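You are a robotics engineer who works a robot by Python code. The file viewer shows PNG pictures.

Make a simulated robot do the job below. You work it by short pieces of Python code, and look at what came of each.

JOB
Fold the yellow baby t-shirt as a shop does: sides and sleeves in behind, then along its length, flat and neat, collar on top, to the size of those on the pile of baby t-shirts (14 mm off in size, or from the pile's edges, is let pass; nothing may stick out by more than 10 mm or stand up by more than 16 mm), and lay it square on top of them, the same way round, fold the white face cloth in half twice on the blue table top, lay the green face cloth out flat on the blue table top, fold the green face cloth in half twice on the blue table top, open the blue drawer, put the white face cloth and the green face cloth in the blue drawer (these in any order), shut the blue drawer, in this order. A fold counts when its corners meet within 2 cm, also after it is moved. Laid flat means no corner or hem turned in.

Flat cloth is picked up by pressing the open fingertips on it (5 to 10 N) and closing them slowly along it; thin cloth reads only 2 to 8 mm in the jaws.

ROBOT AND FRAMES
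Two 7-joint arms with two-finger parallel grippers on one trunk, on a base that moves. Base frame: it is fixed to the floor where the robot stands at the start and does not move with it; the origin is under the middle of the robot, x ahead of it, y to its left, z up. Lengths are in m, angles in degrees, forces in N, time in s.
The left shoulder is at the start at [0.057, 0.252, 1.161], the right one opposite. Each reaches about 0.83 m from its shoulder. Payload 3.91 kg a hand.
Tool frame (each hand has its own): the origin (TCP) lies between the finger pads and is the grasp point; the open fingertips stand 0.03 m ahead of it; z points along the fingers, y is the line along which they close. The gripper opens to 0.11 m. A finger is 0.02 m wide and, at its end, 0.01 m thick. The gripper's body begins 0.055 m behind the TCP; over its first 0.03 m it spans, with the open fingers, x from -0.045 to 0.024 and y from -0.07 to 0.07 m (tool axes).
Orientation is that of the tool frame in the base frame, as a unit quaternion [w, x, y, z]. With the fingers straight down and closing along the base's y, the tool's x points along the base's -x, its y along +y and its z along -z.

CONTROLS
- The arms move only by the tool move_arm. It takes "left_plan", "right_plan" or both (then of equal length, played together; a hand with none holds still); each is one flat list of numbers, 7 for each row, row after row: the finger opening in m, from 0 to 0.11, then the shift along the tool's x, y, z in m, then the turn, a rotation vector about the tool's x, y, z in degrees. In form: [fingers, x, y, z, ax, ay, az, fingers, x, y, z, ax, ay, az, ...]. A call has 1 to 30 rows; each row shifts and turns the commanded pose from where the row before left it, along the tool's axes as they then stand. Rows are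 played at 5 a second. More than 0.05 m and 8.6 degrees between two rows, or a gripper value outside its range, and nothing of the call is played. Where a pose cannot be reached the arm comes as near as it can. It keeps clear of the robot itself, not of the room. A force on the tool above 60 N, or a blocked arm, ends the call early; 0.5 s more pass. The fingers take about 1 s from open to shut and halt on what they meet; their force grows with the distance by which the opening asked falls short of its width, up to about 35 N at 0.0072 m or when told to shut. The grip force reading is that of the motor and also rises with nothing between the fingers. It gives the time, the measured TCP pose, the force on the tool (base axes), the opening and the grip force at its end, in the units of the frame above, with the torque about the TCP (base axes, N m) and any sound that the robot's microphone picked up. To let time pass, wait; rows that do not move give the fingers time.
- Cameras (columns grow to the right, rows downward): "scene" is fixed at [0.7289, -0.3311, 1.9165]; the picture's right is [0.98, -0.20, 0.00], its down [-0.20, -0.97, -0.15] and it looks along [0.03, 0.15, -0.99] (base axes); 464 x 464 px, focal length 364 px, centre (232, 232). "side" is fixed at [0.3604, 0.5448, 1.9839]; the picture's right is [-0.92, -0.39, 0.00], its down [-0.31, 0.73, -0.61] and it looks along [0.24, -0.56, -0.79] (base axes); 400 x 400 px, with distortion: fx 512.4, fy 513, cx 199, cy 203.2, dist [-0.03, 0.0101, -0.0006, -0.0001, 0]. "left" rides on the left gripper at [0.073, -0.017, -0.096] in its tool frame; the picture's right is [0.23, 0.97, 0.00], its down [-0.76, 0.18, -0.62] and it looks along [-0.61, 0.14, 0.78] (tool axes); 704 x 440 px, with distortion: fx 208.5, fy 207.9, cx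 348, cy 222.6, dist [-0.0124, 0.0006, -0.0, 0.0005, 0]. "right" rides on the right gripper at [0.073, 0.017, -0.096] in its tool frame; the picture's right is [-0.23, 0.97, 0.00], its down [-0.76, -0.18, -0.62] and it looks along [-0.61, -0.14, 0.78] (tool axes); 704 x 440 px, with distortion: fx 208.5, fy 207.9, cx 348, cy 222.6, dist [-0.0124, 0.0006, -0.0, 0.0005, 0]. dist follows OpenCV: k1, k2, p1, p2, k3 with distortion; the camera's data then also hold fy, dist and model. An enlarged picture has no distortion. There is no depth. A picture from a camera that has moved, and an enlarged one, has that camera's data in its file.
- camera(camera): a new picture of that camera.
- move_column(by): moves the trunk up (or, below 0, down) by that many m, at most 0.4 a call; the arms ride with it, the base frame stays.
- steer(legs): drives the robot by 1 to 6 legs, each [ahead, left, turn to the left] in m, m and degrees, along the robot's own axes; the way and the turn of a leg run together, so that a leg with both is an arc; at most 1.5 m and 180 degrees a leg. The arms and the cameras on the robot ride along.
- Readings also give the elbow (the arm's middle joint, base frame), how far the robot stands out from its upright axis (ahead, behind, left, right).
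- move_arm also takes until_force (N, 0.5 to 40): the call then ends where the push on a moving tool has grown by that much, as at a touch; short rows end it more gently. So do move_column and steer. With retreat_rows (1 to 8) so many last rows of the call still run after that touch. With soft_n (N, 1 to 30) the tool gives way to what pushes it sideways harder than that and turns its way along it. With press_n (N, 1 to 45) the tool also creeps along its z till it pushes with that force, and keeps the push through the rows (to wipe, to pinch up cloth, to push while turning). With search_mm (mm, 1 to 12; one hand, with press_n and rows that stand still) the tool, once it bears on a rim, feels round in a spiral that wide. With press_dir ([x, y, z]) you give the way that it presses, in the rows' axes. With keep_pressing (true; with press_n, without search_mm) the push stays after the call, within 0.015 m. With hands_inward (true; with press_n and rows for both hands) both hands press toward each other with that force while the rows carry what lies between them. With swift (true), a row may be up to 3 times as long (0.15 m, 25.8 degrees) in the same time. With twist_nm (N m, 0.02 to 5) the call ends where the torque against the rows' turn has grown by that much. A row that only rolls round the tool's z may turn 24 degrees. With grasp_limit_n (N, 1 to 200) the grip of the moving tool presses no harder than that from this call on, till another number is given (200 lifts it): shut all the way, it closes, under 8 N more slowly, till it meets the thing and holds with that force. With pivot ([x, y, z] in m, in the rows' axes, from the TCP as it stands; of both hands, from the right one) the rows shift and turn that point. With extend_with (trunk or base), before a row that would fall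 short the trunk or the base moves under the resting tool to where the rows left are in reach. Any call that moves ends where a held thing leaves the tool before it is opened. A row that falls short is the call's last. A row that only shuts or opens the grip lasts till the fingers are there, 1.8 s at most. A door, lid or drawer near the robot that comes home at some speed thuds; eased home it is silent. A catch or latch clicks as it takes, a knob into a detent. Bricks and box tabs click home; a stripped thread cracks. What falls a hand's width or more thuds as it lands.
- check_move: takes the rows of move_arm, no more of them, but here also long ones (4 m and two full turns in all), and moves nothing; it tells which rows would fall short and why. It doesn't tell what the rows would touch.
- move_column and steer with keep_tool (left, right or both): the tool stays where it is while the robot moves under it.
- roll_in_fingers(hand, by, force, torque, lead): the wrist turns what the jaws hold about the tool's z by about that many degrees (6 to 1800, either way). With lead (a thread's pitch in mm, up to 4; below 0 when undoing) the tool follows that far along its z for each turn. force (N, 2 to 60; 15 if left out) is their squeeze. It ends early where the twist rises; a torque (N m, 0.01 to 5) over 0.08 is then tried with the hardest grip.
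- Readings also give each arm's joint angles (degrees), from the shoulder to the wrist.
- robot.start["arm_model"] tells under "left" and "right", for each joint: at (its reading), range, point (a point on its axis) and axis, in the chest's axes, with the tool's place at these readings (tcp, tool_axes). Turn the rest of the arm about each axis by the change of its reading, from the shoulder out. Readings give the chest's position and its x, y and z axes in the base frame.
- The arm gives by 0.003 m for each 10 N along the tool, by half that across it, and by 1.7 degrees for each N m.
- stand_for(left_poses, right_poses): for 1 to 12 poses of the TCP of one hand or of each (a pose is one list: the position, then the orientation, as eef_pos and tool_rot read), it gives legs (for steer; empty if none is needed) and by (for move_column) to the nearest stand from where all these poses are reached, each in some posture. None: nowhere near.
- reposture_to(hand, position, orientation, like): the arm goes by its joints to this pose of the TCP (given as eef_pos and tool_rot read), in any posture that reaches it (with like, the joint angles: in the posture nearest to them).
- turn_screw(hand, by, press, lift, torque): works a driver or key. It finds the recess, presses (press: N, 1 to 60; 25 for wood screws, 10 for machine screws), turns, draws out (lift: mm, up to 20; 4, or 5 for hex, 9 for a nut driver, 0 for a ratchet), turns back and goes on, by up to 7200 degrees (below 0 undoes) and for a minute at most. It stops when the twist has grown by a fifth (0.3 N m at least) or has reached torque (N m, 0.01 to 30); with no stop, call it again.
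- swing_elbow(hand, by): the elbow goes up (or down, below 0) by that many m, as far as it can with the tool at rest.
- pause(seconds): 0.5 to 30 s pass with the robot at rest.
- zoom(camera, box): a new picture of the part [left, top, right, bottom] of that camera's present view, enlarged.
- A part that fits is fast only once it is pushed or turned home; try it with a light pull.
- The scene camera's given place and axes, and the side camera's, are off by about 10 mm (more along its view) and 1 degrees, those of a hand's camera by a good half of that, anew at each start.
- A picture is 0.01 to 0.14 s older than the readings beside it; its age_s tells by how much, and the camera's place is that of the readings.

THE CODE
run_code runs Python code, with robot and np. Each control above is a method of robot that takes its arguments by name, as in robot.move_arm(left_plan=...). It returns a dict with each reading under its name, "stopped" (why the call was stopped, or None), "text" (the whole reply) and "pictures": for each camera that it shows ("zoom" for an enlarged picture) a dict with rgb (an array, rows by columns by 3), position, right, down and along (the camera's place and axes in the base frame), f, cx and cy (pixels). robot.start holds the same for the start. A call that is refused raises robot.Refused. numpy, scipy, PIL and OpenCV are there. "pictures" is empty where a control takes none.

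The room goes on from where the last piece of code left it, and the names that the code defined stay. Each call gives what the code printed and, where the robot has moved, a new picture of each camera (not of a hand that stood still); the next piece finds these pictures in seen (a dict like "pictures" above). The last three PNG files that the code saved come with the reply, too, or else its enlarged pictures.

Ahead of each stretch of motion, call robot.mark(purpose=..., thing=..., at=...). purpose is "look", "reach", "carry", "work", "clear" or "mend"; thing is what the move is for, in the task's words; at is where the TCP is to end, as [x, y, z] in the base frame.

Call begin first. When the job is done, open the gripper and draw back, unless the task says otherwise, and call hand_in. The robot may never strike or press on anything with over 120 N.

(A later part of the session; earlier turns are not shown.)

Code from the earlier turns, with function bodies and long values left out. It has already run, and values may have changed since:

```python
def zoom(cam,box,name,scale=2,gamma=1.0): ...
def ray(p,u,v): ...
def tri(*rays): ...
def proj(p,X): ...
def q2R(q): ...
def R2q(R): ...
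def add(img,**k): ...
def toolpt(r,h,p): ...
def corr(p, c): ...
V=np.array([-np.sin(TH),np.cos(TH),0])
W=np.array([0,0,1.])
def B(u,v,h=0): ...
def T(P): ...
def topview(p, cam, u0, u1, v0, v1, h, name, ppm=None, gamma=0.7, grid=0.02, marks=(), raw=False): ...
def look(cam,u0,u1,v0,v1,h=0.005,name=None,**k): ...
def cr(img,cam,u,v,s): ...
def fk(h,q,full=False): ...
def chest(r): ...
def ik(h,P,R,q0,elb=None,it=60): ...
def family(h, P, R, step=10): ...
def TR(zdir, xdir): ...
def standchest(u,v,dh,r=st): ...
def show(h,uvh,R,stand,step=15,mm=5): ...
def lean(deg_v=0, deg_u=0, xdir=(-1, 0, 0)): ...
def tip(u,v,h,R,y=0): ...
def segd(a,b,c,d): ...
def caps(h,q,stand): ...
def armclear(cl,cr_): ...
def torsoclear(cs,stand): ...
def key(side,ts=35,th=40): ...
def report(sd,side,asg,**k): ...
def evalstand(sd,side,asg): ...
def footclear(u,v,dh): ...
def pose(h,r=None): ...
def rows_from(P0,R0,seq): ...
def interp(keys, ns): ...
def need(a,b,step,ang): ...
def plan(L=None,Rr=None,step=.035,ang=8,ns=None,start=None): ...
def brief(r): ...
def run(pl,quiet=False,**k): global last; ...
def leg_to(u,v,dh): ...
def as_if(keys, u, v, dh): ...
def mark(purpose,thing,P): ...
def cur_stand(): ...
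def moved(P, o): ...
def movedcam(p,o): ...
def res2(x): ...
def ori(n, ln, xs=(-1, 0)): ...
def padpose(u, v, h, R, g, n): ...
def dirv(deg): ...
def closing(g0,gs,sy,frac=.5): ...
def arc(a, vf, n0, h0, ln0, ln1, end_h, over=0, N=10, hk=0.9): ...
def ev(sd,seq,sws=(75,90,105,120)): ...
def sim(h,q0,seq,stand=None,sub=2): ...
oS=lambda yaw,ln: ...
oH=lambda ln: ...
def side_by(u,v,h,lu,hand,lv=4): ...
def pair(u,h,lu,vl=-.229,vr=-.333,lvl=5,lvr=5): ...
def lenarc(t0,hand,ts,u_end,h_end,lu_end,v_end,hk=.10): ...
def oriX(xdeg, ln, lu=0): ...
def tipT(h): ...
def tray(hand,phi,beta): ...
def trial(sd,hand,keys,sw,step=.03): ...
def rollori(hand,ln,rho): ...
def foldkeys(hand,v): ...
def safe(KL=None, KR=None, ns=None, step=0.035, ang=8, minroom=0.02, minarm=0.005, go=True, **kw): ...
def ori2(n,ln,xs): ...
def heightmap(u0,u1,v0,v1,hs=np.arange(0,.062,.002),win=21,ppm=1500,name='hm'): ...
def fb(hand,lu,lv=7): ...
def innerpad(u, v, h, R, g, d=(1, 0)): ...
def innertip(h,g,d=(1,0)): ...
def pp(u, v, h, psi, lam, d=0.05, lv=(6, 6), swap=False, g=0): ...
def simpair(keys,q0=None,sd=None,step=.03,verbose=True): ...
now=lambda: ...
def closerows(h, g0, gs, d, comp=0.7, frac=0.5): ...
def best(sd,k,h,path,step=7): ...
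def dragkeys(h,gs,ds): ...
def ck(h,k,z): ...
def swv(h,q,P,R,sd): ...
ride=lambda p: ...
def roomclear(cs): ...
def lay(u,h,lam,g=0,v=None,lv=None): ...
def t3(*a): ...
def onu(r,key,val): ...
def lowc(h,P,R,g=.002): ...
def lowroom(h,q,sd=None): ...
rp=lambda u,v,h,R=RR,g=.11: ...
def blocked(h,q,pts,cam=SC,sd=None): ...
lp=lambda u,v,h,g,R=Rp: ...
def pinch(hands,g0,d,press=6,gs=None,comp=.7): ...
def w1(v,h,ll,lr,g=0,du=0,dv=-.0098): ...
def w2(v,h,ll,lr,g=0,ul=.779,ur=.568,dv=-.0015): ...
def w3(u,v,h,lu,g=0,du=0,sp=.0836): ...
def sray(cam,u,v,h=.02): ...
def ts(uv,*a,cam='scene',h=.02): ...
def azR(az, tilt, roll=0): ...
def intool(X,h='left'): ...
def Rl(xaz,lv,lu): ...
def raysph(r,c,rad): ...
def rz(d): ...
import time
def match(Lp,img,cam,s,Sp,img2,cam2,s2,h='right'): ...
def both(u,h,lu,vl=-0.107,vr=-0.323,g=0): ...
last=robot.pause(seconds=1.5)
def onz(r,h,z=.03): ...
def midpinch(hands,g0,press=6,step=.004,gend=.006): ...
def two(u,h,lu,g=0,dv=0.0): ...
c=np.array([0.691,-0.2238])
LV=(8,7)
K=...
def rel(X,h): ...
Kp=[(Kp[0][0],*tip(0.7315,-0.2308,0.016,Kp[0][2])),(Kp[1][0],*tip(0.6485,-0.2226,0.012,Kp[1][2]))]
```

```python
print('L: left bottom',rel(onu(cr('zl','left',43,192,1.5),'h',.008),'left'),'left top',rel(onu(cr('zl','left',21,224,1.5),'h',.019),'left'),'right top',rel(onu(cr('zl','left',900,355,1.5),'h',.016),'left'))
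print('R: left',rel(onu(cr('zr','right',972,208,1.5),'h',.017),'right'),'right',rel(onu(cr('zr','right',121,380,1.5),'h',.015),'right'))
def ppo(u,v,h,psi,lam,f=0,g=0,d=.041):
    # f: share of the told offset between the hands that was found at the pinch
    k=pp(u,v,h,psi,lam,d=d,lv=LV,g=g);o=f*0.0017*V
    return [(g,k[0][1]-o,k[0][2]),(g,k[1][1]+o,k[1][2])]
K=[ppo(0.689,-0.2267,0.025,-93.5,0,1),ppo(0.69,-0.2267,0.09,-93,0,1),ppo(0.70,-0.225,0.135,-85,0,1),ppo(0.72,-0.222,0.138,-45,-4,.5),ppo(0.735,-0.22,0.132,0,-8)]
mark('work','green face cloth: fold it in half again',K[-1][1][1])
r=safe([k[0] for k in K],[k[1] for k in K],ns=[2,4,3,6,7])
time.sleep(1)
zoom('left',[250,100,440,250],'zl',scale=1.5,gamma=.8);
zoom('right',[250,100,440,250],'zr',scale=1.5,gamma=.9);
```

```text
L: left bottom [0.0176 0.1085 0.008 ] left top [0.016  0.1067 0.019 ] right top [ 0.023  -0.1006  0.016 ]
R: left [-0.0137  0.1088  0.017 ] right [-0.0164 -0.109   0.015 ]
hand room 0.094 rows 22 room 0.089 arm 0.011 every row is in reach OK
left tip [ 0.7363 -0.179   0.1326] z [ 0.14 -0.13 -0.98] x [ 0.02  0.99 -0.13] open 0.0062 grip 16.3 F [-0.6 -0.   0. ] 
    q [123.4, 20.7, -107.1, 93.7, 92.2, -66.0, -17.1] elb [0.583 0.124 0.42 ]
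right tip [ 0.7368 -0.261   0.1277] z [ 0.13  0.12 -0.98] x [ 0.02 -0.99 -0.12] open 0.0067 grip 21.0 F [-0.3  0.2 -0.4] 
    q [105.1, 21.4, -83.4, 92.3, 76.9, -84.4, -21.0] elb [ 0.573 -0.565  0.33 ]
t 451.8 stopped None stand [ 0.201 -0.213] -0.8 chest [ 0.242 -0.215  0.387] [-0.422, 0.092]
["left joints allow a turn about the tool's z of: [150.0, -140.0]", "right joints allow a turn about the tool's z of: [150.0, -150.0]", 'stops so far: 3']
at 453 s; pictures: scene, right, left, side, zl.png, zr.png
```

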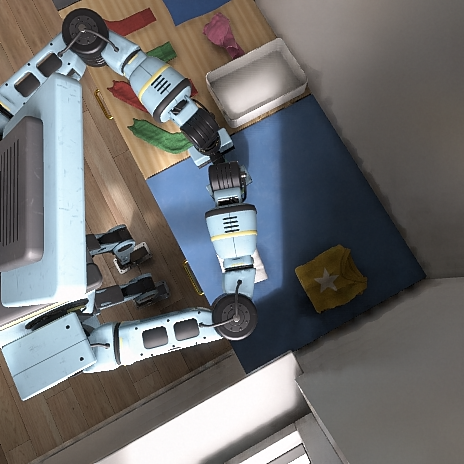

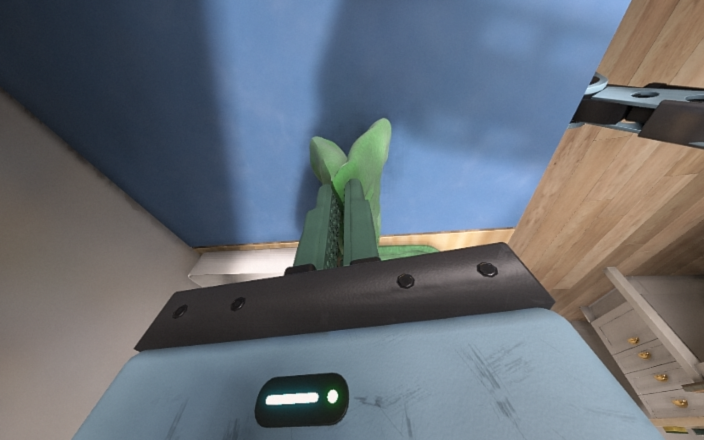

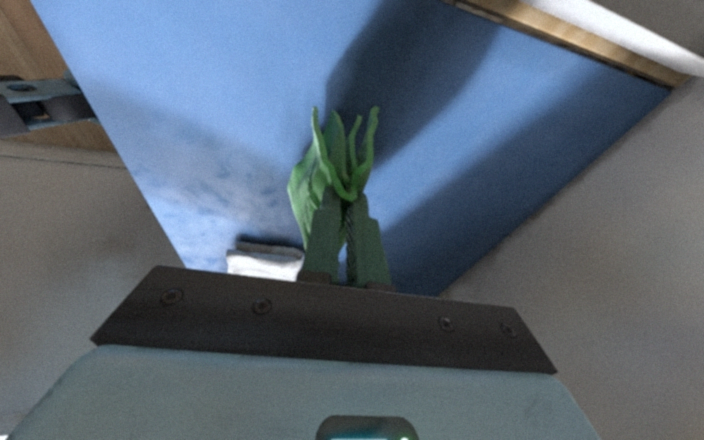

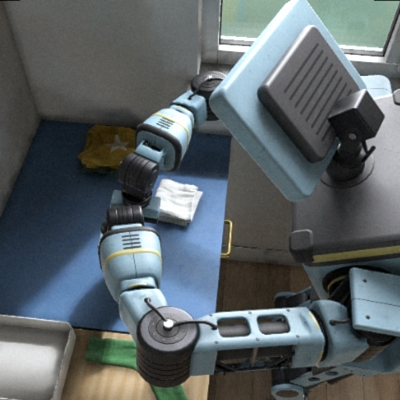

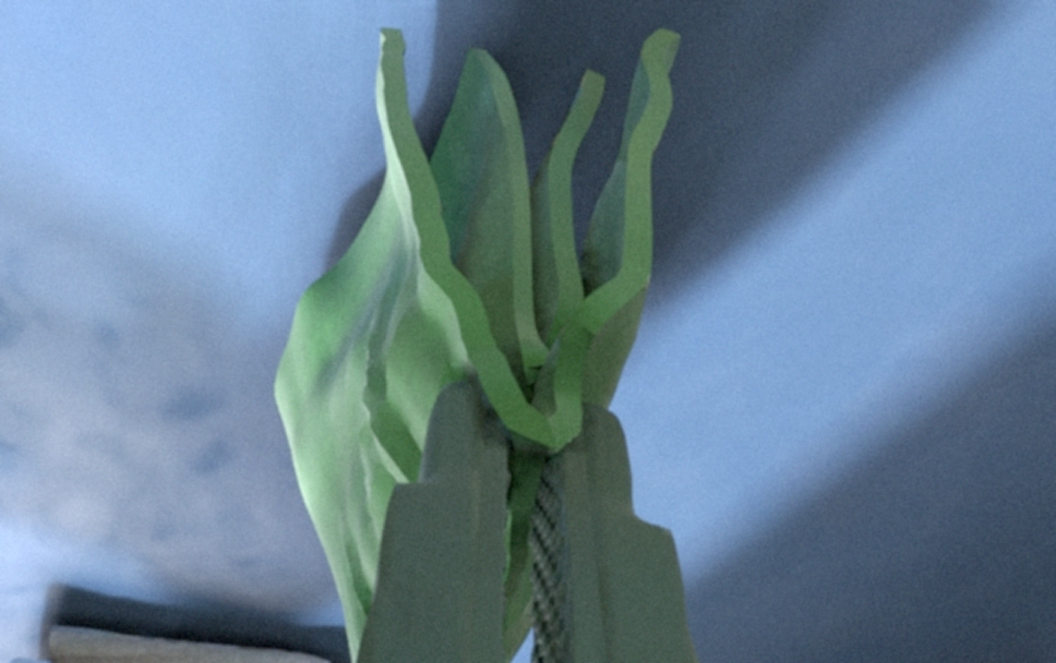

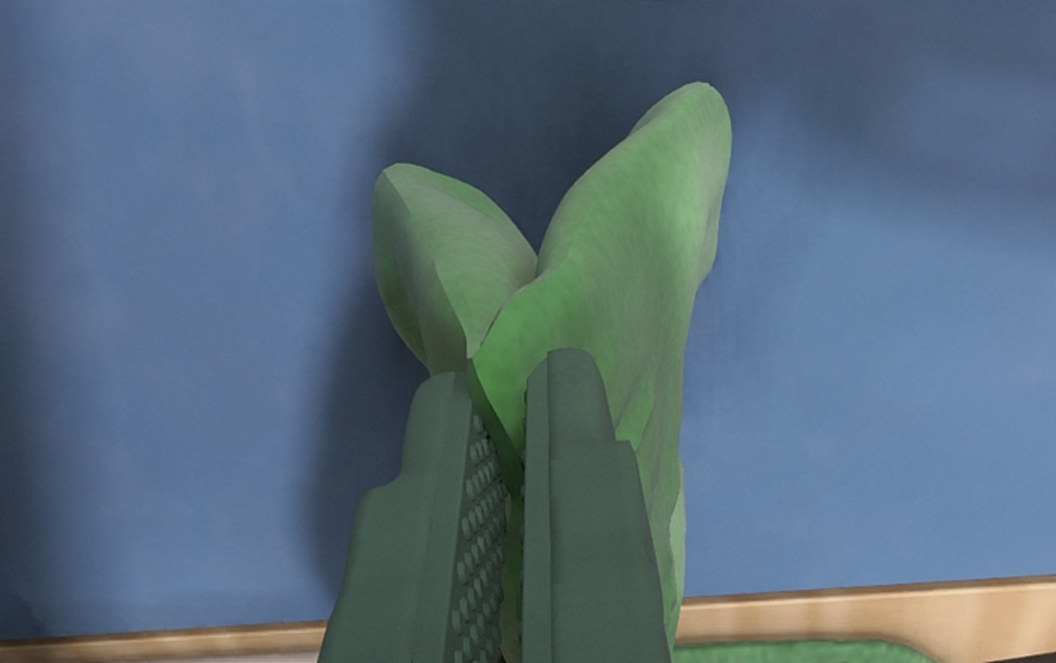

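```python
K=[ppo(0.738,-0.22,0.114,0,-26),ppo(0.705,-0.22,0.094,0,-31),ppo(0.655,-0.22,0.058,0,-39),ppo(0.607,-0.22,0.016,0,-46)]
mark('work','green face cloth: fold it in half again',K[-1][1][1])
r=safe([k[0] for k in K],[k[1] for k in K],ns=[4,3,4,4])
zoom('left',[300,100,490,250],'zl0',scale=1.3,gamma=.8);
if r is not None and not r['stopped']:
    K=[ppo(0.611,-0.22,0.022,0,-46,g=.024),ppo(0.585,-0.22,0.022,0,-46,g=.028),ppo(0.565,-0.22,0.036,0,-43,g=.032,d=.046),ppo(0.57,-0.22,0.075,0,-28,g=.034,d=.075)]
    mark('clear','green face cloth',K[-1][1][1])
    r=safe([k[0] for k in K],[k[1] for k in K],ns=[2,3,2,3])
look('scene',0.55,0.77,-0.33,-0.11,h=0.012,name='a1',gamma=.9);
zoom('left',[320,110,470,260],'zl',scale=1.5,gamma=.8);
```

```text
hand room 0.033 rows 15 room 0.054 arm 0.014 every row is in reach OK
left tip [ 0.6057 -0.179   0.021 ] z [ 0.71 -0.1  -0.69] x [ 0.07  0.99 -0.07] open 0.0045 grip 34.5 F [-2.1 -0.8  0.4] 
    q [107.9, 10.9, -129.0, 127.3, 18.8, -90.2, 44.1] elb [0.59  0.072 0.324]
right tip [ 0.6067 -0.2608  0.0167] z [ 0.72  0.09 -0.69] x [ 0.06 -1.   -0.06] open 0.0062 grip 19.1 F [ 0.4 -0.1  0.5] 
    q [87.5, 22.2, -110.6, 126.7, 6.7, -95.1, 19.9] elb [ 0.535 -0.57   0.227]
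t 456.6 stopped None stand [ 0.201 -0.213] -0.8 chest [ 0.242 -0.215  0.388] [-0.422, 0.092]
["left joints allow a turn about the tool's z of: [170.0, -140.0]", "right joints allow a turn about the tool's z of: [140.0, -170.0]", 'stops so far: 3']
hand room 0.036 rows 10 room 0.056 arm 0.013 every row is in reach OK
left tip [ 0.57   -0.1456  0.0786] z [ 0.47 -0.12 -0.88] x [ 0.06  0.99 -0.11] open 0.0325 grip 0.0 F [-1.9 -0.4  0. ] 
    q [117.2, 24.4, -118.0, 139.4, 42.2, -79.8, 34.0] elb [0.578 0.147 0.381]
right tip [ 0.5697 -0.2957  0.0751] z [ 0.46  0.11 -0.88] x [ 0.05 -0.99 -0.09] open 0.0328 grip 0.1 F [ 0.2  0.2 -0.1] 
    q [92.5, 32.1, -95.6, 139.1, 36.5, -94.2, 13.2] elb [ 0.53  -0.622  0.266]
t 459.1 stopped None stand [ 0.201 -0.213] -0.8 chest [ 0.242 -0.215  0.388] [-0.422, 0.092]
["left joints allow a turn about the tool's z of: [250.0, -200.0]", "right joints allow a turn about the tool's z of: [240.0, -240.0]", 'stops so far: 3']
at 459 s; pictures: scene, right, left, side, zl0.png, a1.png, zl.png
```

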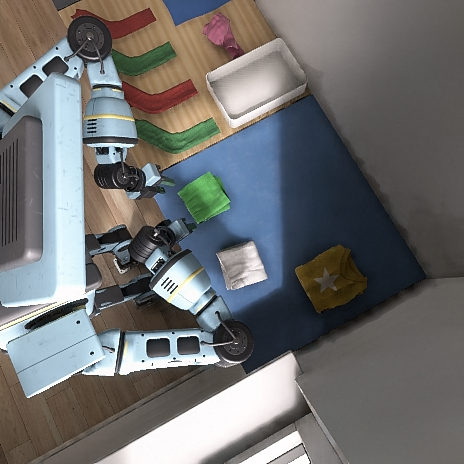

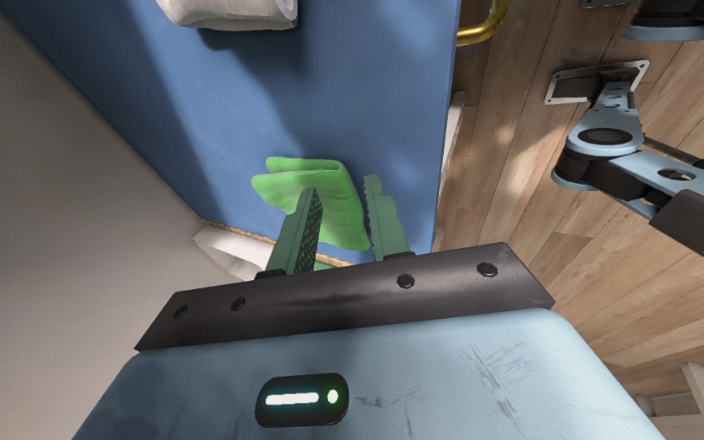

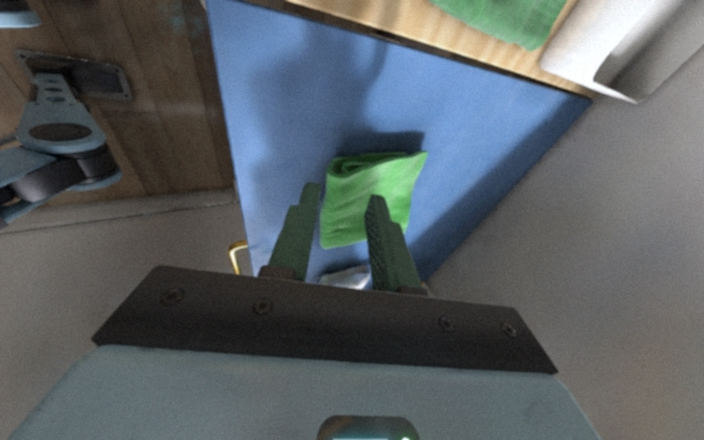

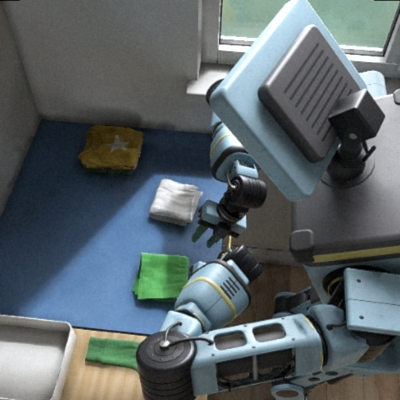

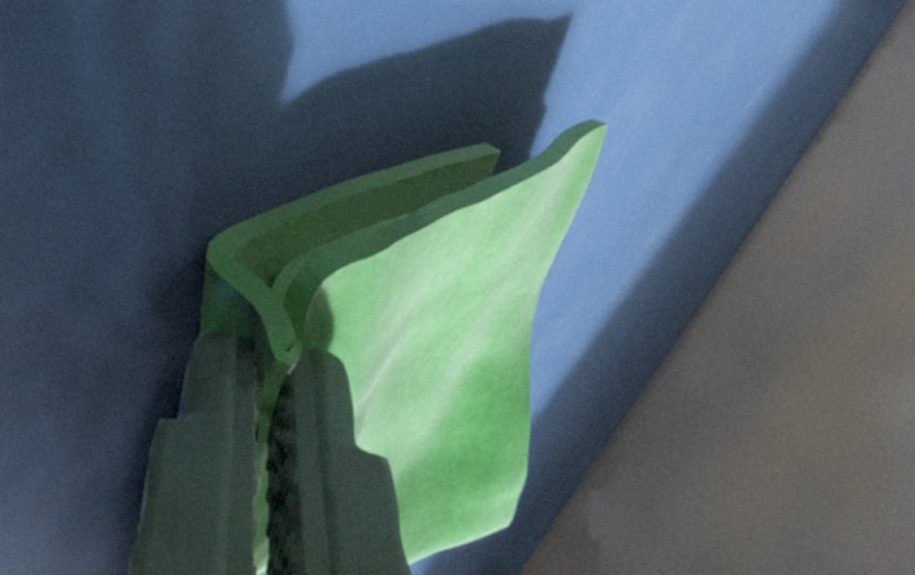

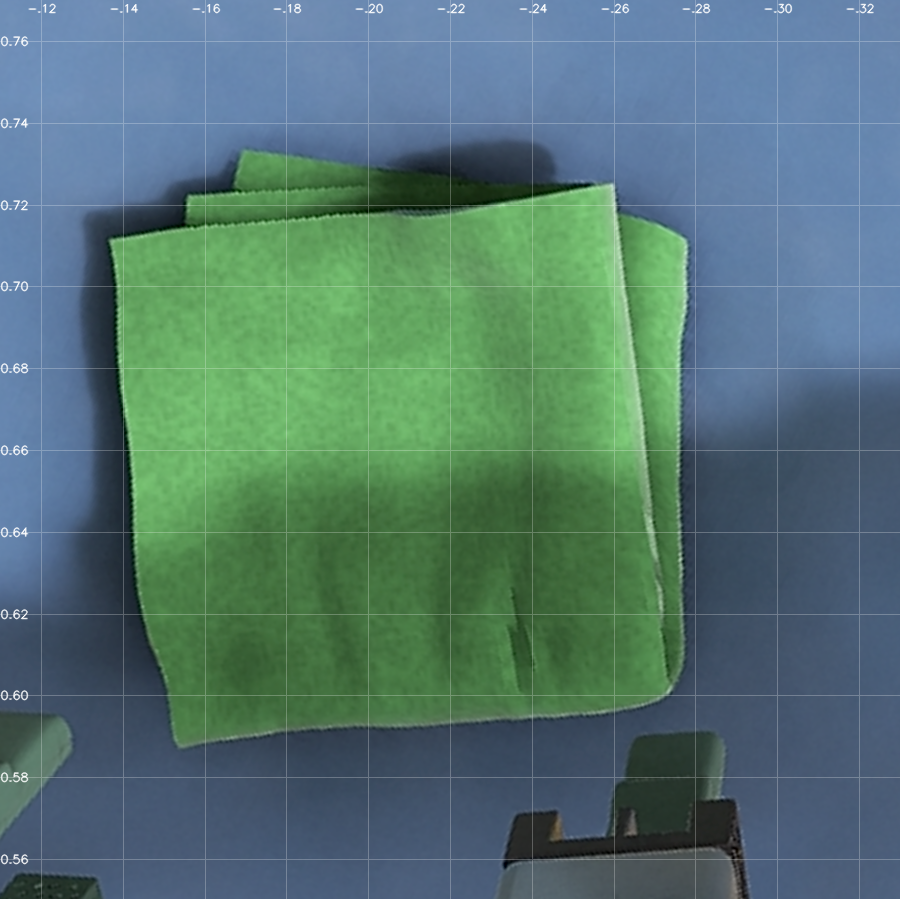

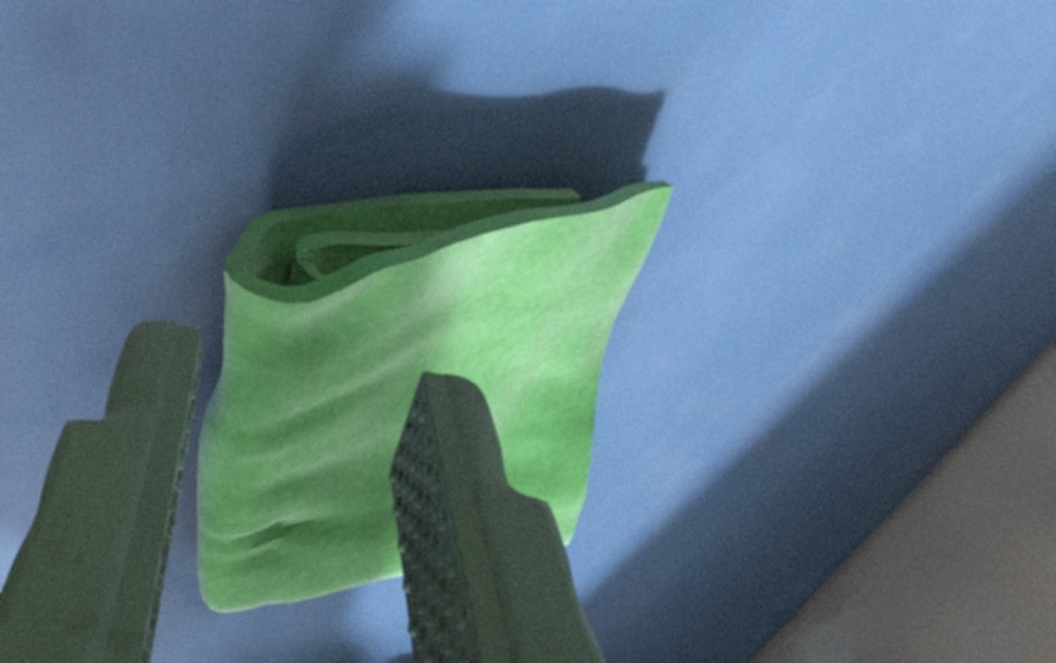

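```python
look('side',0.55,0.77,-0.33,-0.11,h=0.012,name='a2',gamma=.8);
zoom('right',[240,135,380,265],'zr',scale=1.5,gamma=.8);
zoom('left',[325,140,435,200],'zl2',scale=1.5,gamma=.6);
print('A',onu(cr('zl','left',578,193,1.5),'h',.006),'D',ts((0.712,-0.137),('zl','left',670,186,1.5),h=.012))
print('outer fold',ts((0.588,-0.153),('zl','left',227,268,1.5),h=.012),'inner fold',onu(cr('zl','left',300,250,1.5),'h',.014))
```

```text
A [ 0.6947 -0.157   0.006 ] D (array([ 0.709 , -0.1437,  0.0235]), array([0.0032, 0.0032]))
outer fold (array([ 0.5859, -0.1583,  0.0244]), array([0.0025, 0.0025])) inner fold [ 0.6066 -0.1633  0.014 ]
at 459 s; pictures: a2.png, zr.png, zl2.png
```

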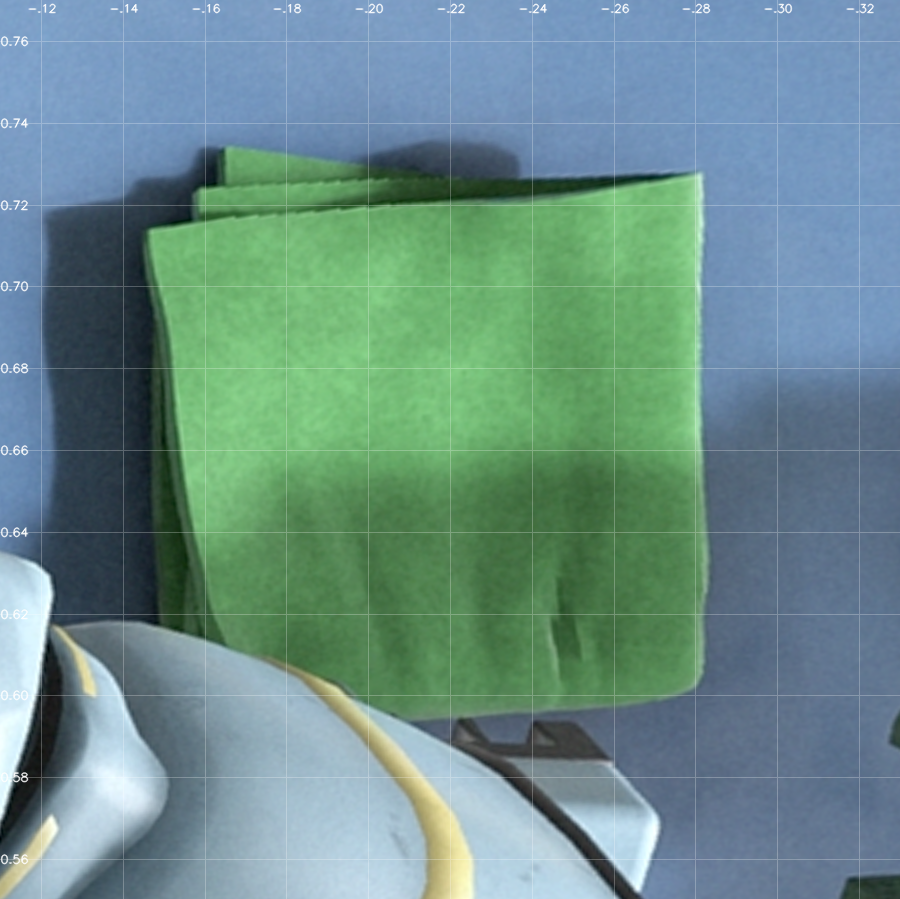

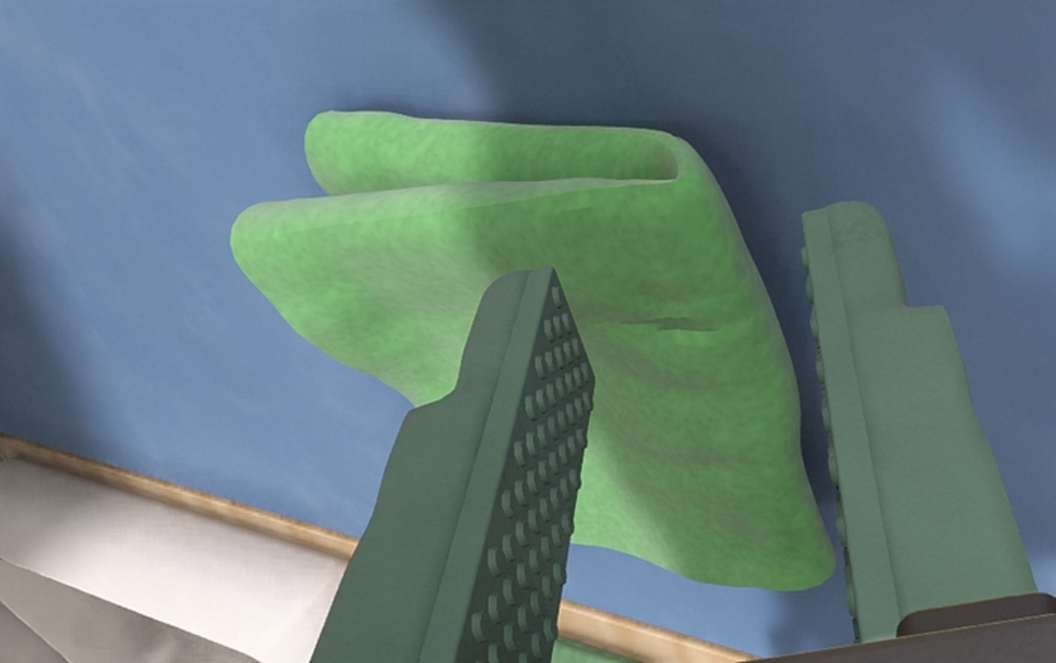

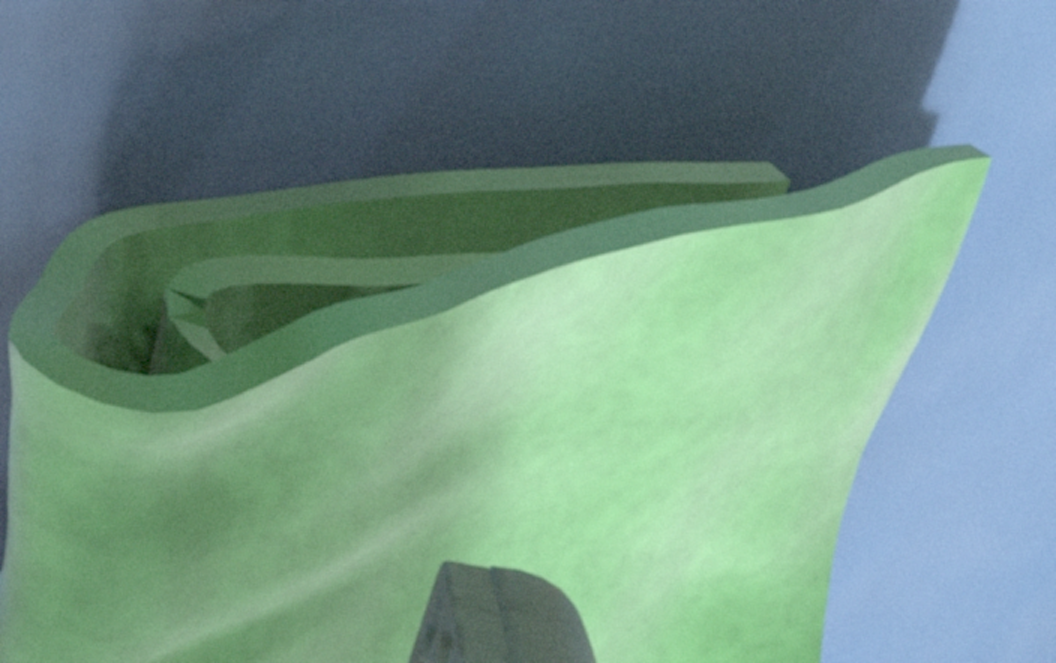

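```python
look('scene',0.575,0.635,-0.53,-0.47,h=0.012,name='a1',gamma=1.3,grid=.005);
look('side',0.575,0.635,-0.53,-0.47,h=0.012,name='a2',gamma=1.3,grid=.005);
look('scene',0.56,0.76,-0.56,-0.36,h=0.012,name='a3',gamma=1.3);
```

```text
at 459 s; pictures: a1.png, a2.png, a3.png
```

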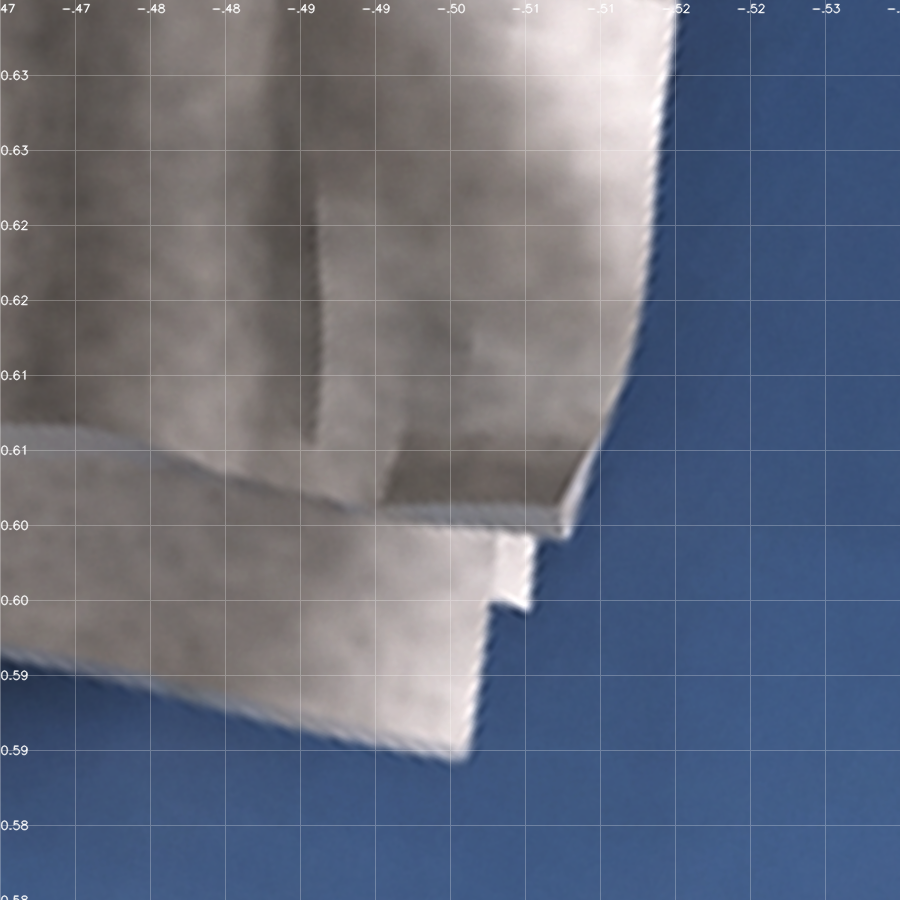

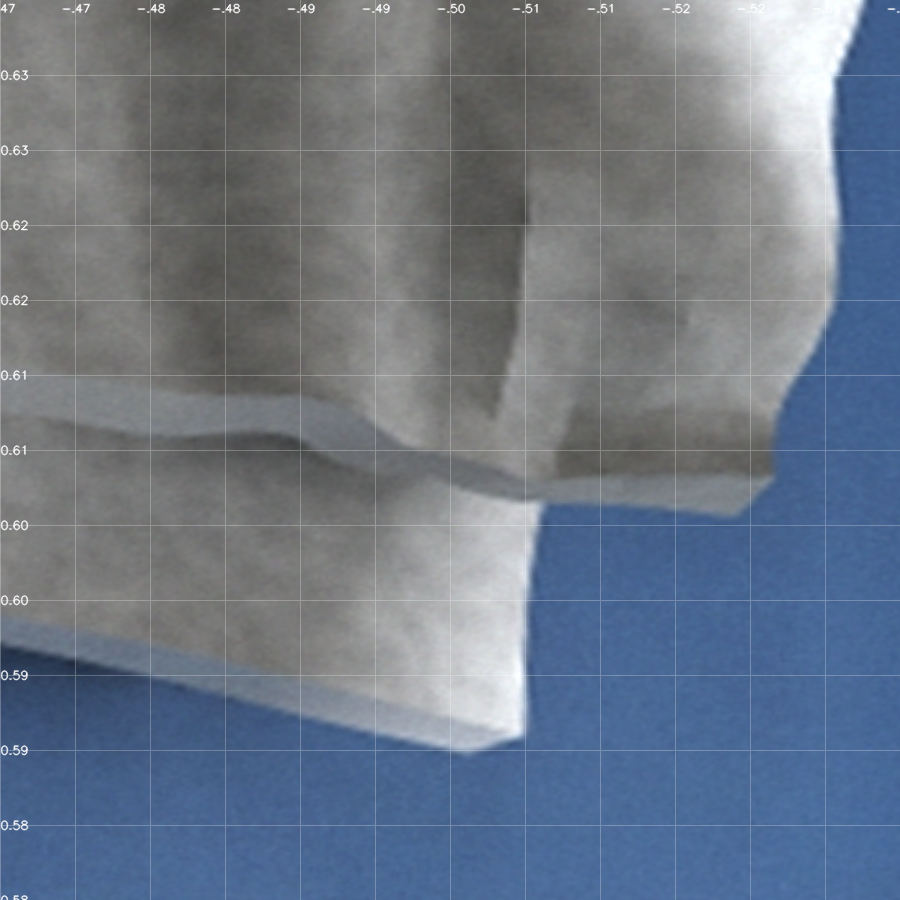

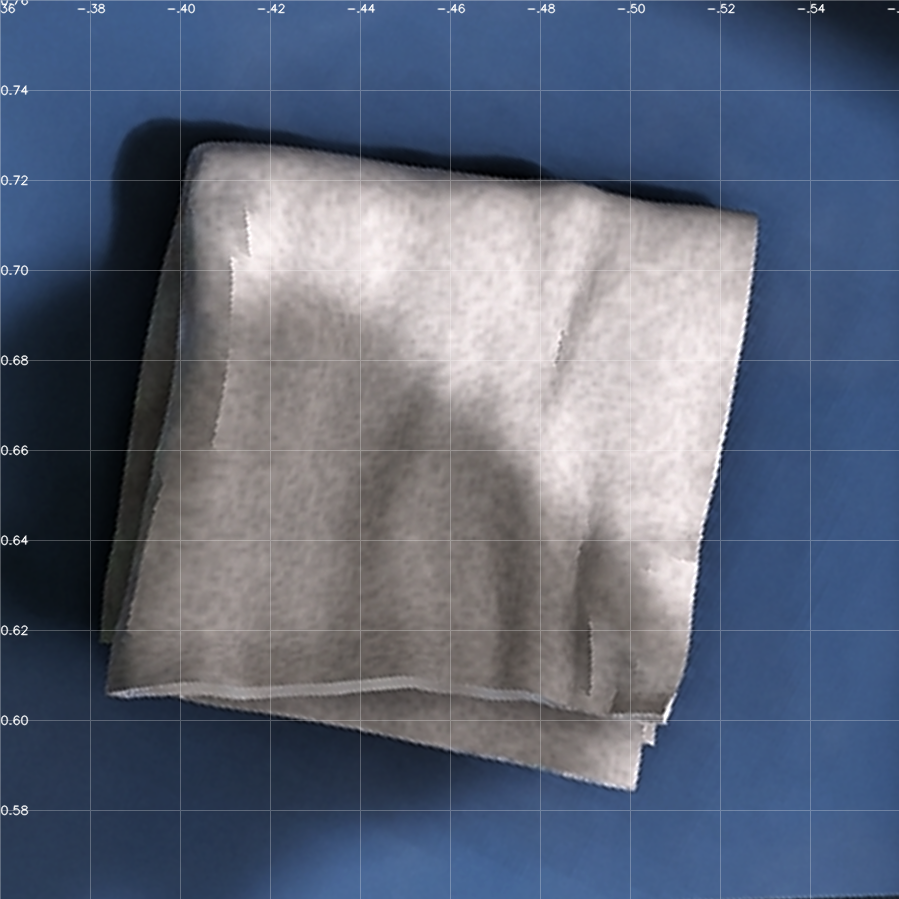

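```python
def sim1(h,keys,sd,q0=None,verbose=True):
    q=np.array(last[h+'_joint angles']) if q0 is None else q0
    ns=[need(a,b,.03,8) for a,b in zip(keys,keys[1:])]
    o=sim(h,q,interp(keys,ns),sd);Q=np.array([a[0] for a in o]);E=np.array([a[1] for a in o]);j0=0;res=[]
    for i,j in enumerate(np.cumsum(ns)-1):
        C=[caps(h,q,sd) for q in Q[j0:j+1]]
        row=(E[j0:j+1].max(),min(roomclear(c[:2]) for c in C),min(torsoclear(c,sd) for c in C));res.append(row)
        if verbose: print(i+1,'n',ns[i],'err %.3f room %.3f torso %.3f'%row,Q[j].round().astype(int),'elb',T(C[-1][0][1]).round(3))
        j0=j+1
    return np.array(res),Q[-1]
print(caps('right',np.array(last['right_joint angles']),cur_stand()))
```

```text
[(array([ 0.3809, -0.3727,  1.1609]), array([ 0.6874, -0.4419,  1.0471]), 0.06), (array([ 0.6874, -0.4419,  1.0471]), array([ 0.5407, -0.1704,  1.0498]), 0.05), (array([ 0.5407, -0.1704,  1.0498]), array([ 0.5819, -0.1467,  0.9617]), 0.045), (array([ 0.6221, -0.134 ,  0.9782]), array([ 0.5458, -0.1571,  0.9364]), 0.035), (array([ 0.5866, -0.2249,  0.9599]), array([ 0.5755, -0.1843,  0.9941]), 0.022), (array([ 0.5942, -0.1396,  0.9353]), array([ 0.6271, -0.1207,  0.8649]), 0.015)]
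at 459 s; pictures: none, as the robot has not moved
```

```python
XR=(0,-1,0);XL=(0,1,0)
def wseq(vg,vl,ln1=76,ln2=68):
    return [(0.05,*tip(0.655,-0.455,0.05,lean(0,0,XR))),(0.05,*tip(0.655,-0.455,0.014,lean(0,0,XR))),(0.05,*tip(0.553,vg+.04,0.014,lean(0,0,XR))),
     (0.04,*tip(0.51,vg+.02,0.06,lean(0,-30,XR))),(0.04,*tip(0.46,vg,0.012,lean(0,-ln1,XR))),(0.04,*tip(0.506,vg,0.004,lean(0,-ln1,XR))),
     (0,*tip(0.53,vg,0.07,lean(0,-45,XR))),(0,*tip(0.59,vg,0.14,lean(0,-5,XR))),(0,*tip(0.60,(vg+vl)/2,0.14,lean(0,0,(-1,0,0)))),(0,*tip(0.63,vl,0.135,lean(0,-10,XL))),
     (0,*tip(0.60,vl,0.07,lean(0,-45,XL))),(0,*tip(0.555,vl,0.02,lean(0,-ln2,XL))),(0.03,*tip(0.51,vl,0.025,lean(0,-ln2,XL)))]
for S in[(0.201,-0.213,-0.8),(0.14,-0.19,0),(0.10,-0.19,0),(0.10,-0.15,0),(0.10,-0.15,-10),(0.14,-0.13,-10),(0.06,-0.19,0)]:
    sd=standchest(*S);cs=cur_stand()
    # the hand rides with the base
    P,R=pose('right');M=sd[1]@cs[1].T;k=(0.033,sd[0]+M@(P-cs[0]),M@R)
    res,q=sim1('right',[k]+wseq(-0.485,-0.42),sd,verbose=False)
    print(S,'err',res[:,0].max().round(3),'room',res[:,1].round(3),'torso',res[:,2].min().round(3),q.round())
```

```text
(0.201, -0.213, -0.8) err 0.134 room [ 0.043  0.05   0.046  0.026 -0.046 -0.044 -0.03   0.014  0.048  0.072 -0.04  -0.06  -0.035] torso 0.038 [ -0.  47. -51. 139. -61. -64. 172.]
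(0.14, -0.19, 0) err 0.059 room [ 0.058  0.064  0.056  0.049 -0.027 -0.027 -0.009  0.04   0.079  0.098 -0.003 -0.047 -0.029] torso 0.096 [  8.  50. -47. 136. -49. -62. 172.]
(0.1, -0.19, 0) err 0.011 room [ 0.06   0.074  0.057  0.056 -0.024 -0.025 -0.008  0.048  0.094  0.105  0.013 -0.041 -0.028] torso 0.127 [ 19.  51. -50. 133. -42. -63. 172.]
(0.1, -0.15, 0) err 0.0 room [ 0.079  0.091  0.071  0.07   0.007  0.006  0.02   0.075  0.118  0.114  0.042 -0.022 -0.004] torso 0.131 [  7.  53. -36. 133. -41. -54. 172.]
(0.1, -0.15, -10) err 0.0 room [ 0.062  0.105  0.067  0.061 -0.009 -0.019 -0.004  0.074  0.126  0.126  0.048 -0.018 -0.009] torso 0.118 [ 35.  53. -61. 128. -35. -56. 172.]
(0.14, -0.13, -10) err 0.0 room [ 0.073  0.094  0.068  0.065  0.009  0.001  0.015  0.083  0.124  0.12   0.048 -0.013  0.006] torso 0.135 [ 19.  56. -49. 132. -40. -52. 172.]
(0.06, -0.19, 0) err 0.0 room [ 0.062  0.091  0.062  0.06  -0.022 -0.023 -0.008  0.057  0.113  0.116  0.03  -0.034 -0.026] torso 0.133 [ 28.  50. -53. 129. -37. -63. 172.]
at 459 s; pictures: none, as the robot has not moved
```

```python
def hz(az,ln,side,g=0):
    # fingers toward azimuth az, ln degrees from the vertical; camera to the left (+1) or right (-1) of them, or at any angle
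    a=np.radians(az);t=np.radians(ln);f=np.array([np.cos(a),np.sin(a),0]);l=np.array([-np.sin(a),np.cos(a),0])
    return TR(np.sin(t)*f-np.cos(t)*W,l*side)
def lseq(az,s,via,vg=-0.425,vl=-0.42,ln1=76,ln2=70):
    f=np.array([np.cos(np.radians(az)),np.sin(np.radians(az)),0])
    pre=[] if s==1 else [(0.04,*tip(0.53,-0.25,0.10,lean(0,-20,(-1,0,0))))]
    return pre+[(0.04,*tip(*(np.array([0.503,vg,0.015])-.05*f),hz(az,ln1,s))),(0.04,*tip(0.503,vg,0.004,hz(az,ln1,s))),
     (0,*tip(0.52,vg,0.07,hz(az,45,s))),(0,*tip(0.56,vg,0.145,hz(az,8,s))),(0,*tip(0.58,vg,0.145,lean(5,0,tuple(via*f)))),(0,*tip(0.61,vl-.04,0.135,hz(az,12,-s))),
     (0,*tip(0.585,vl-.02,0.07,hz(az,45,-s))),(0,*tip(0.55,vl,0.02,hz(az,ln2,-s))),(0.03,*tip(*(np.array([0.55,vl,0.025])-.05*f),hz(az,ln2,-s)))]
for S in[(0.201,-0.213,-0.8),(0.13,-0.215,0),(0.09,-0.225,0)]:
  for az in(-20,-35):
    for s,via in((1,1),(1,-1),(-1,-1)):
        sd=standchest(*S);cs=cur_stand()
        P,R=pose('left');M=sd[1]@cs[1].T;k=(0.033,sd[0]+M@(P-cs[0]),M@R)
        res,q=sim1('left',[k]+lseq(az,s,via),sd,verbose=False)
        print(S,az,s,via,'err',res[:,0].max().round(3),'room',res[:,1].min().round(3),'torso',res[:,2].min().round(3),q.round())
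```

```text
(0.201, -0.213, -0.8) -20 1 1 err 0.147 room 0.107 torso -0.02 [  82.  -23. -128.   98.   -5. -108. -153.]
(0.201, -0.213, -0.8) -20 1 -1 err 0.031 room 0.078 torso -0.019 [  48.   -7. -101.   98.  -44.  -91.  171.]
(0.201, -0.213, -0.8) -20 -1 -1 err 0.033 room 0.079 torso -0.034 [  82.  -23. -128.   98.   -5. -108.   27.]
(0.201, -0.213, -0.8) -35 1 1 err 0.212 room 0.117 torso -0.028 [  98.  -23. -138.  108.   -3.  -97. -143.]
(0.201, -0.213, -0.8) -35 1 -1 err 0.012 room 0.065 torso -0.001 [  58.    2. -105.  108.  -36.  -80.  171.]
(0.201, -0.213, -0.8) -35 -1 -1 err 0.012 room 0.066 torso -0.009 [  89.  -15. -131.  108.  -12.  -96.   25.]
(0.13, -0.215, 0) -20 1 1 err 0.247 room 0.136 torso -0.019 [  94.  -23. -131.   94.    3.  -97. -146.]
(0.13, -0.215, 0) -20 1 -1 err 0.075 room 0.122 torso -0.006 [ 54.  -6. -95.  94. -39. -83. 171.]
(0.13, -0.215, 0) -20 -1 -1 err 0.082 room 0.118 torso -0.024 [  94.  -23. -131.   94.    3.  -97.   34.]
(0.13, -0.215, 0) -35 1 1 err 0.311 room 0.117 torso -0.027 [ 106.  -22. -140.  103.    0.  -86. -136.]
(0.13, -0.215, 0) -35 1 -1 err 0.052 room 0.111 torso -0.015 [  63.    4. -100.  103.  -31.  -70.  171.]
(0.13, -0.215, 0) -35 -1 -1 err 0.06 room 0.11 torso -0.007 [  90.   -8. -125.  103.  -14.  -83.   21.]
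(0.09, -0.225, 0) -20 1 1 err 0.299 room 0.136 torso -0.02 [ 101.  -23. -134.   93.    8.  -91. -140.]
(0.09, -0.225, 0) -20 1 -1 err 0.097 room 0.136 torso -0.007 [ 57.  -4. -92.  93. -36. -78. 171.]
(0.09, -0.225, 0) -20 -1 -1 err 0.106 room 0.136 torso -0.014 [  95.  -18. -129.   93.    1.  -92.   32.]
(0.09, -0.225, 0) -35 1 1 err 0.365 room 0.117 torso -0.023 [ 111.  -21. -142.  101.   -0.  -80. -132.]
(0.09, -0.225, 0) -35 1 -1 err 0.075 room 0.117 torso -0.019 [ 66.   6. -97. 101. -28. -65. 171.]
(0.09, -0.225, 0) -35 -1 -1 err 0.085 room 0.117 torso -0.008 [  89.   -2. -121.  101.  -17.  -75.   17.]
at 459 s; pictures: none, as the robot has not moved
```

```python
def rseq(az,s,via,vg=-0.425,vl=-0.42,ln1=76,ln2=70):
    f=np.array([np.cos(np.radians(az)),np.sin(np.radians(az)),0])
    X0=(0,s,0)
    pre=[] if s==-1 else [(0.04,*tip(0.62,-0.40,0.07,lean(0,-10,(1,0,0))))]
    return pre+[(0.05,*tip(0.655,-0.455,0.014,lean(0,0,X0))),(0.05,*tip(0.553,vg+.04,0.014,lean(0,0,X0))),(0.04,*tip(0.51,vg+.02,0.06,hz(az,30,s))),
     (0.04,*tip(*(np.array([0.503,vg,0.015])-.045*f),hz(az,ln1,s))),(0.04,*tip(0.503,vg,0.004,hz(az,ln1,s))),
     (0,*tip(0.53,vg,0.07,hz(az,45,s))),(0,*tip(0.58,vg,0.145,hz(az,8,s))),(0,*tip(0.60,vg,0.145,lean(0,0,tuple(via*f)))),(0,*tip(0.63,vl,0.135,hz(az,12,-s))),
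     (0,*tip(0.60,vl,0.07,hz(az,45,-s))),(0,*tip(0.555,vl,0.02,hz(az,ln2,-s))),(0.03,*tip(*(np.array([0.555,vl,0.025])-.05*f),hz(az,ln2,-s)))]
for S in[(0.201,-0.213,-0.8),(0.14,-0.16,0),(0.14,-0.12,0),(0.09,-0.13,0),(0.18,-0.12,0)]:
  for az in(0,-15):
    for s,via in((-1,1),(1,1)):
        sd=standchest(*S);cs=cur_stand()
        P,R=pose('right');M=sd[1]@cs[1].T;k=(0.033,sd[0]+M@(P-cs[0]),M@R)
        res,q=sim1('right',[k]+rseq(az,s,via),sd,verbose=False)
        print(S,az,s,via,'err',res[:,0].max().round(3),'room',res[:,1].min().round(3),res[:,1].argmin(),'torso',res[:,2].min().round(3),q.round())
```

```text
(0.201, -0.213, -0.8) 0 -1 1 err 0.108 room -0.042 5 torso 0.015 [  78.   40. -141.  138.  -47. -115. -153.]
(0.201, -0.213, -0.8) 0 1 1 err 0.175 room -0.042 6 torso 0.015 [  78.   40. -141.  138.  -47. -115.   27.]
(0.201, -0.213, -0.8) -15 -1 1 err 0.209 room -0.003 11 torso -0.046 [  49.   39. -105.  134.  -53. -115. -171.]
(0.201, -0.213, -0.8) -15 1 1 err 0.209 room -0.003 12 torso -0.046 [  49.   39. -105.  134.  -53. -115.    9.]
(0.14, -0.16, 0) 0 -1 1 err 0.171 room -0.026 3 torso 0.088 [  93.   50. -147.  136.  -42. -101. -144.]
(0.14, -0.16, 0) 0 1 1 err 0.266 room 0.009 4 torso 0.088 [  90.   52. -143.  136.  -43.  -99.   34.]
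(0.14, -0.16, 0) -15 -1 1 err 0.083 room -0.008 5 torso 0.049 [  79.   44. -128.  134.  -32. -115. -149.]
(0.14, -0.16, 0) -15 1 1 err 0.266 room -0.008 6 torso 0.049 [  79.   44. -128.  134.  -32. -115.   31.]
(0.14, -0.12, 0) 0 -1 1 err 0.206 room 0.009 3 torso 0.122 [  93.   61. -147.  135.  -48.  -91. -144.]
(0.14, -0.12, 0) 0 1 1 err 0.297 room 0.027 4 torso 0.112 [  88.   64. -140.  135.  -49.  -88.   34.]
(0.14, -0.12, 0) -15 -1 1 err 0.116 room 0.019 3 torso 0.074 [  92.   44. -144.  135.  -28. -115. -136.]
(0.14, -0.12, 0) -15 1 1 err 0.297 room 0.029 6 torso 0.074 [  92.   44. -144.  135.  -28. -115.   44.]
(0.09, -0.13, 0) 0 -1 1 err 0.234 room 0.004 3 torso 0.14 [ 100.   56. -146.  131.  -39.  -88. -141.]
(0.09, -0.13, 0) 0 1 1 err 0.33 room 0.033 12 torso 0.118 [  84.   64. -126.  131.  -43.  -80.   29.]
(0.09, -0.13, 0) -15 -1 1 err 0.146 room 0.021 3 torso 0.104 [ 101.   37. -147.  130.  -16. -110. -129.]
(0.09, -0.13, 0) -15 1 1 err 0.33 room 0.052 5 torso 0.104 [  96.   42. -140.  130.  -21. -108.   44.]
(0.18, -0.12, 0) 0 -1 1 err 0.178 room 0.005 3 torso 0.11 [  86.   63. -147.  137.  -55.  -95. -145.]
(0.18, -0.12, 0) 0 1 1 err 0.267 room 0.016 4 torso 0.108 [  86.   62. -147.  137.  -55.  -95.   35.]
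(0.18, -0.12, 0) -15 -1 1 err 0.1 room 0.012 5 torso 0.053 [  77.   51. -134.  137.  -41. -115. -147.]
(0.18, -0.12, 0) -15 1 1 err 0.267 room 0.012 6 torso 0.053 [  77.   51. -134.  137.  -41. -115.   33.]
at 459 s; pictures: none, as the robot has not moved
```

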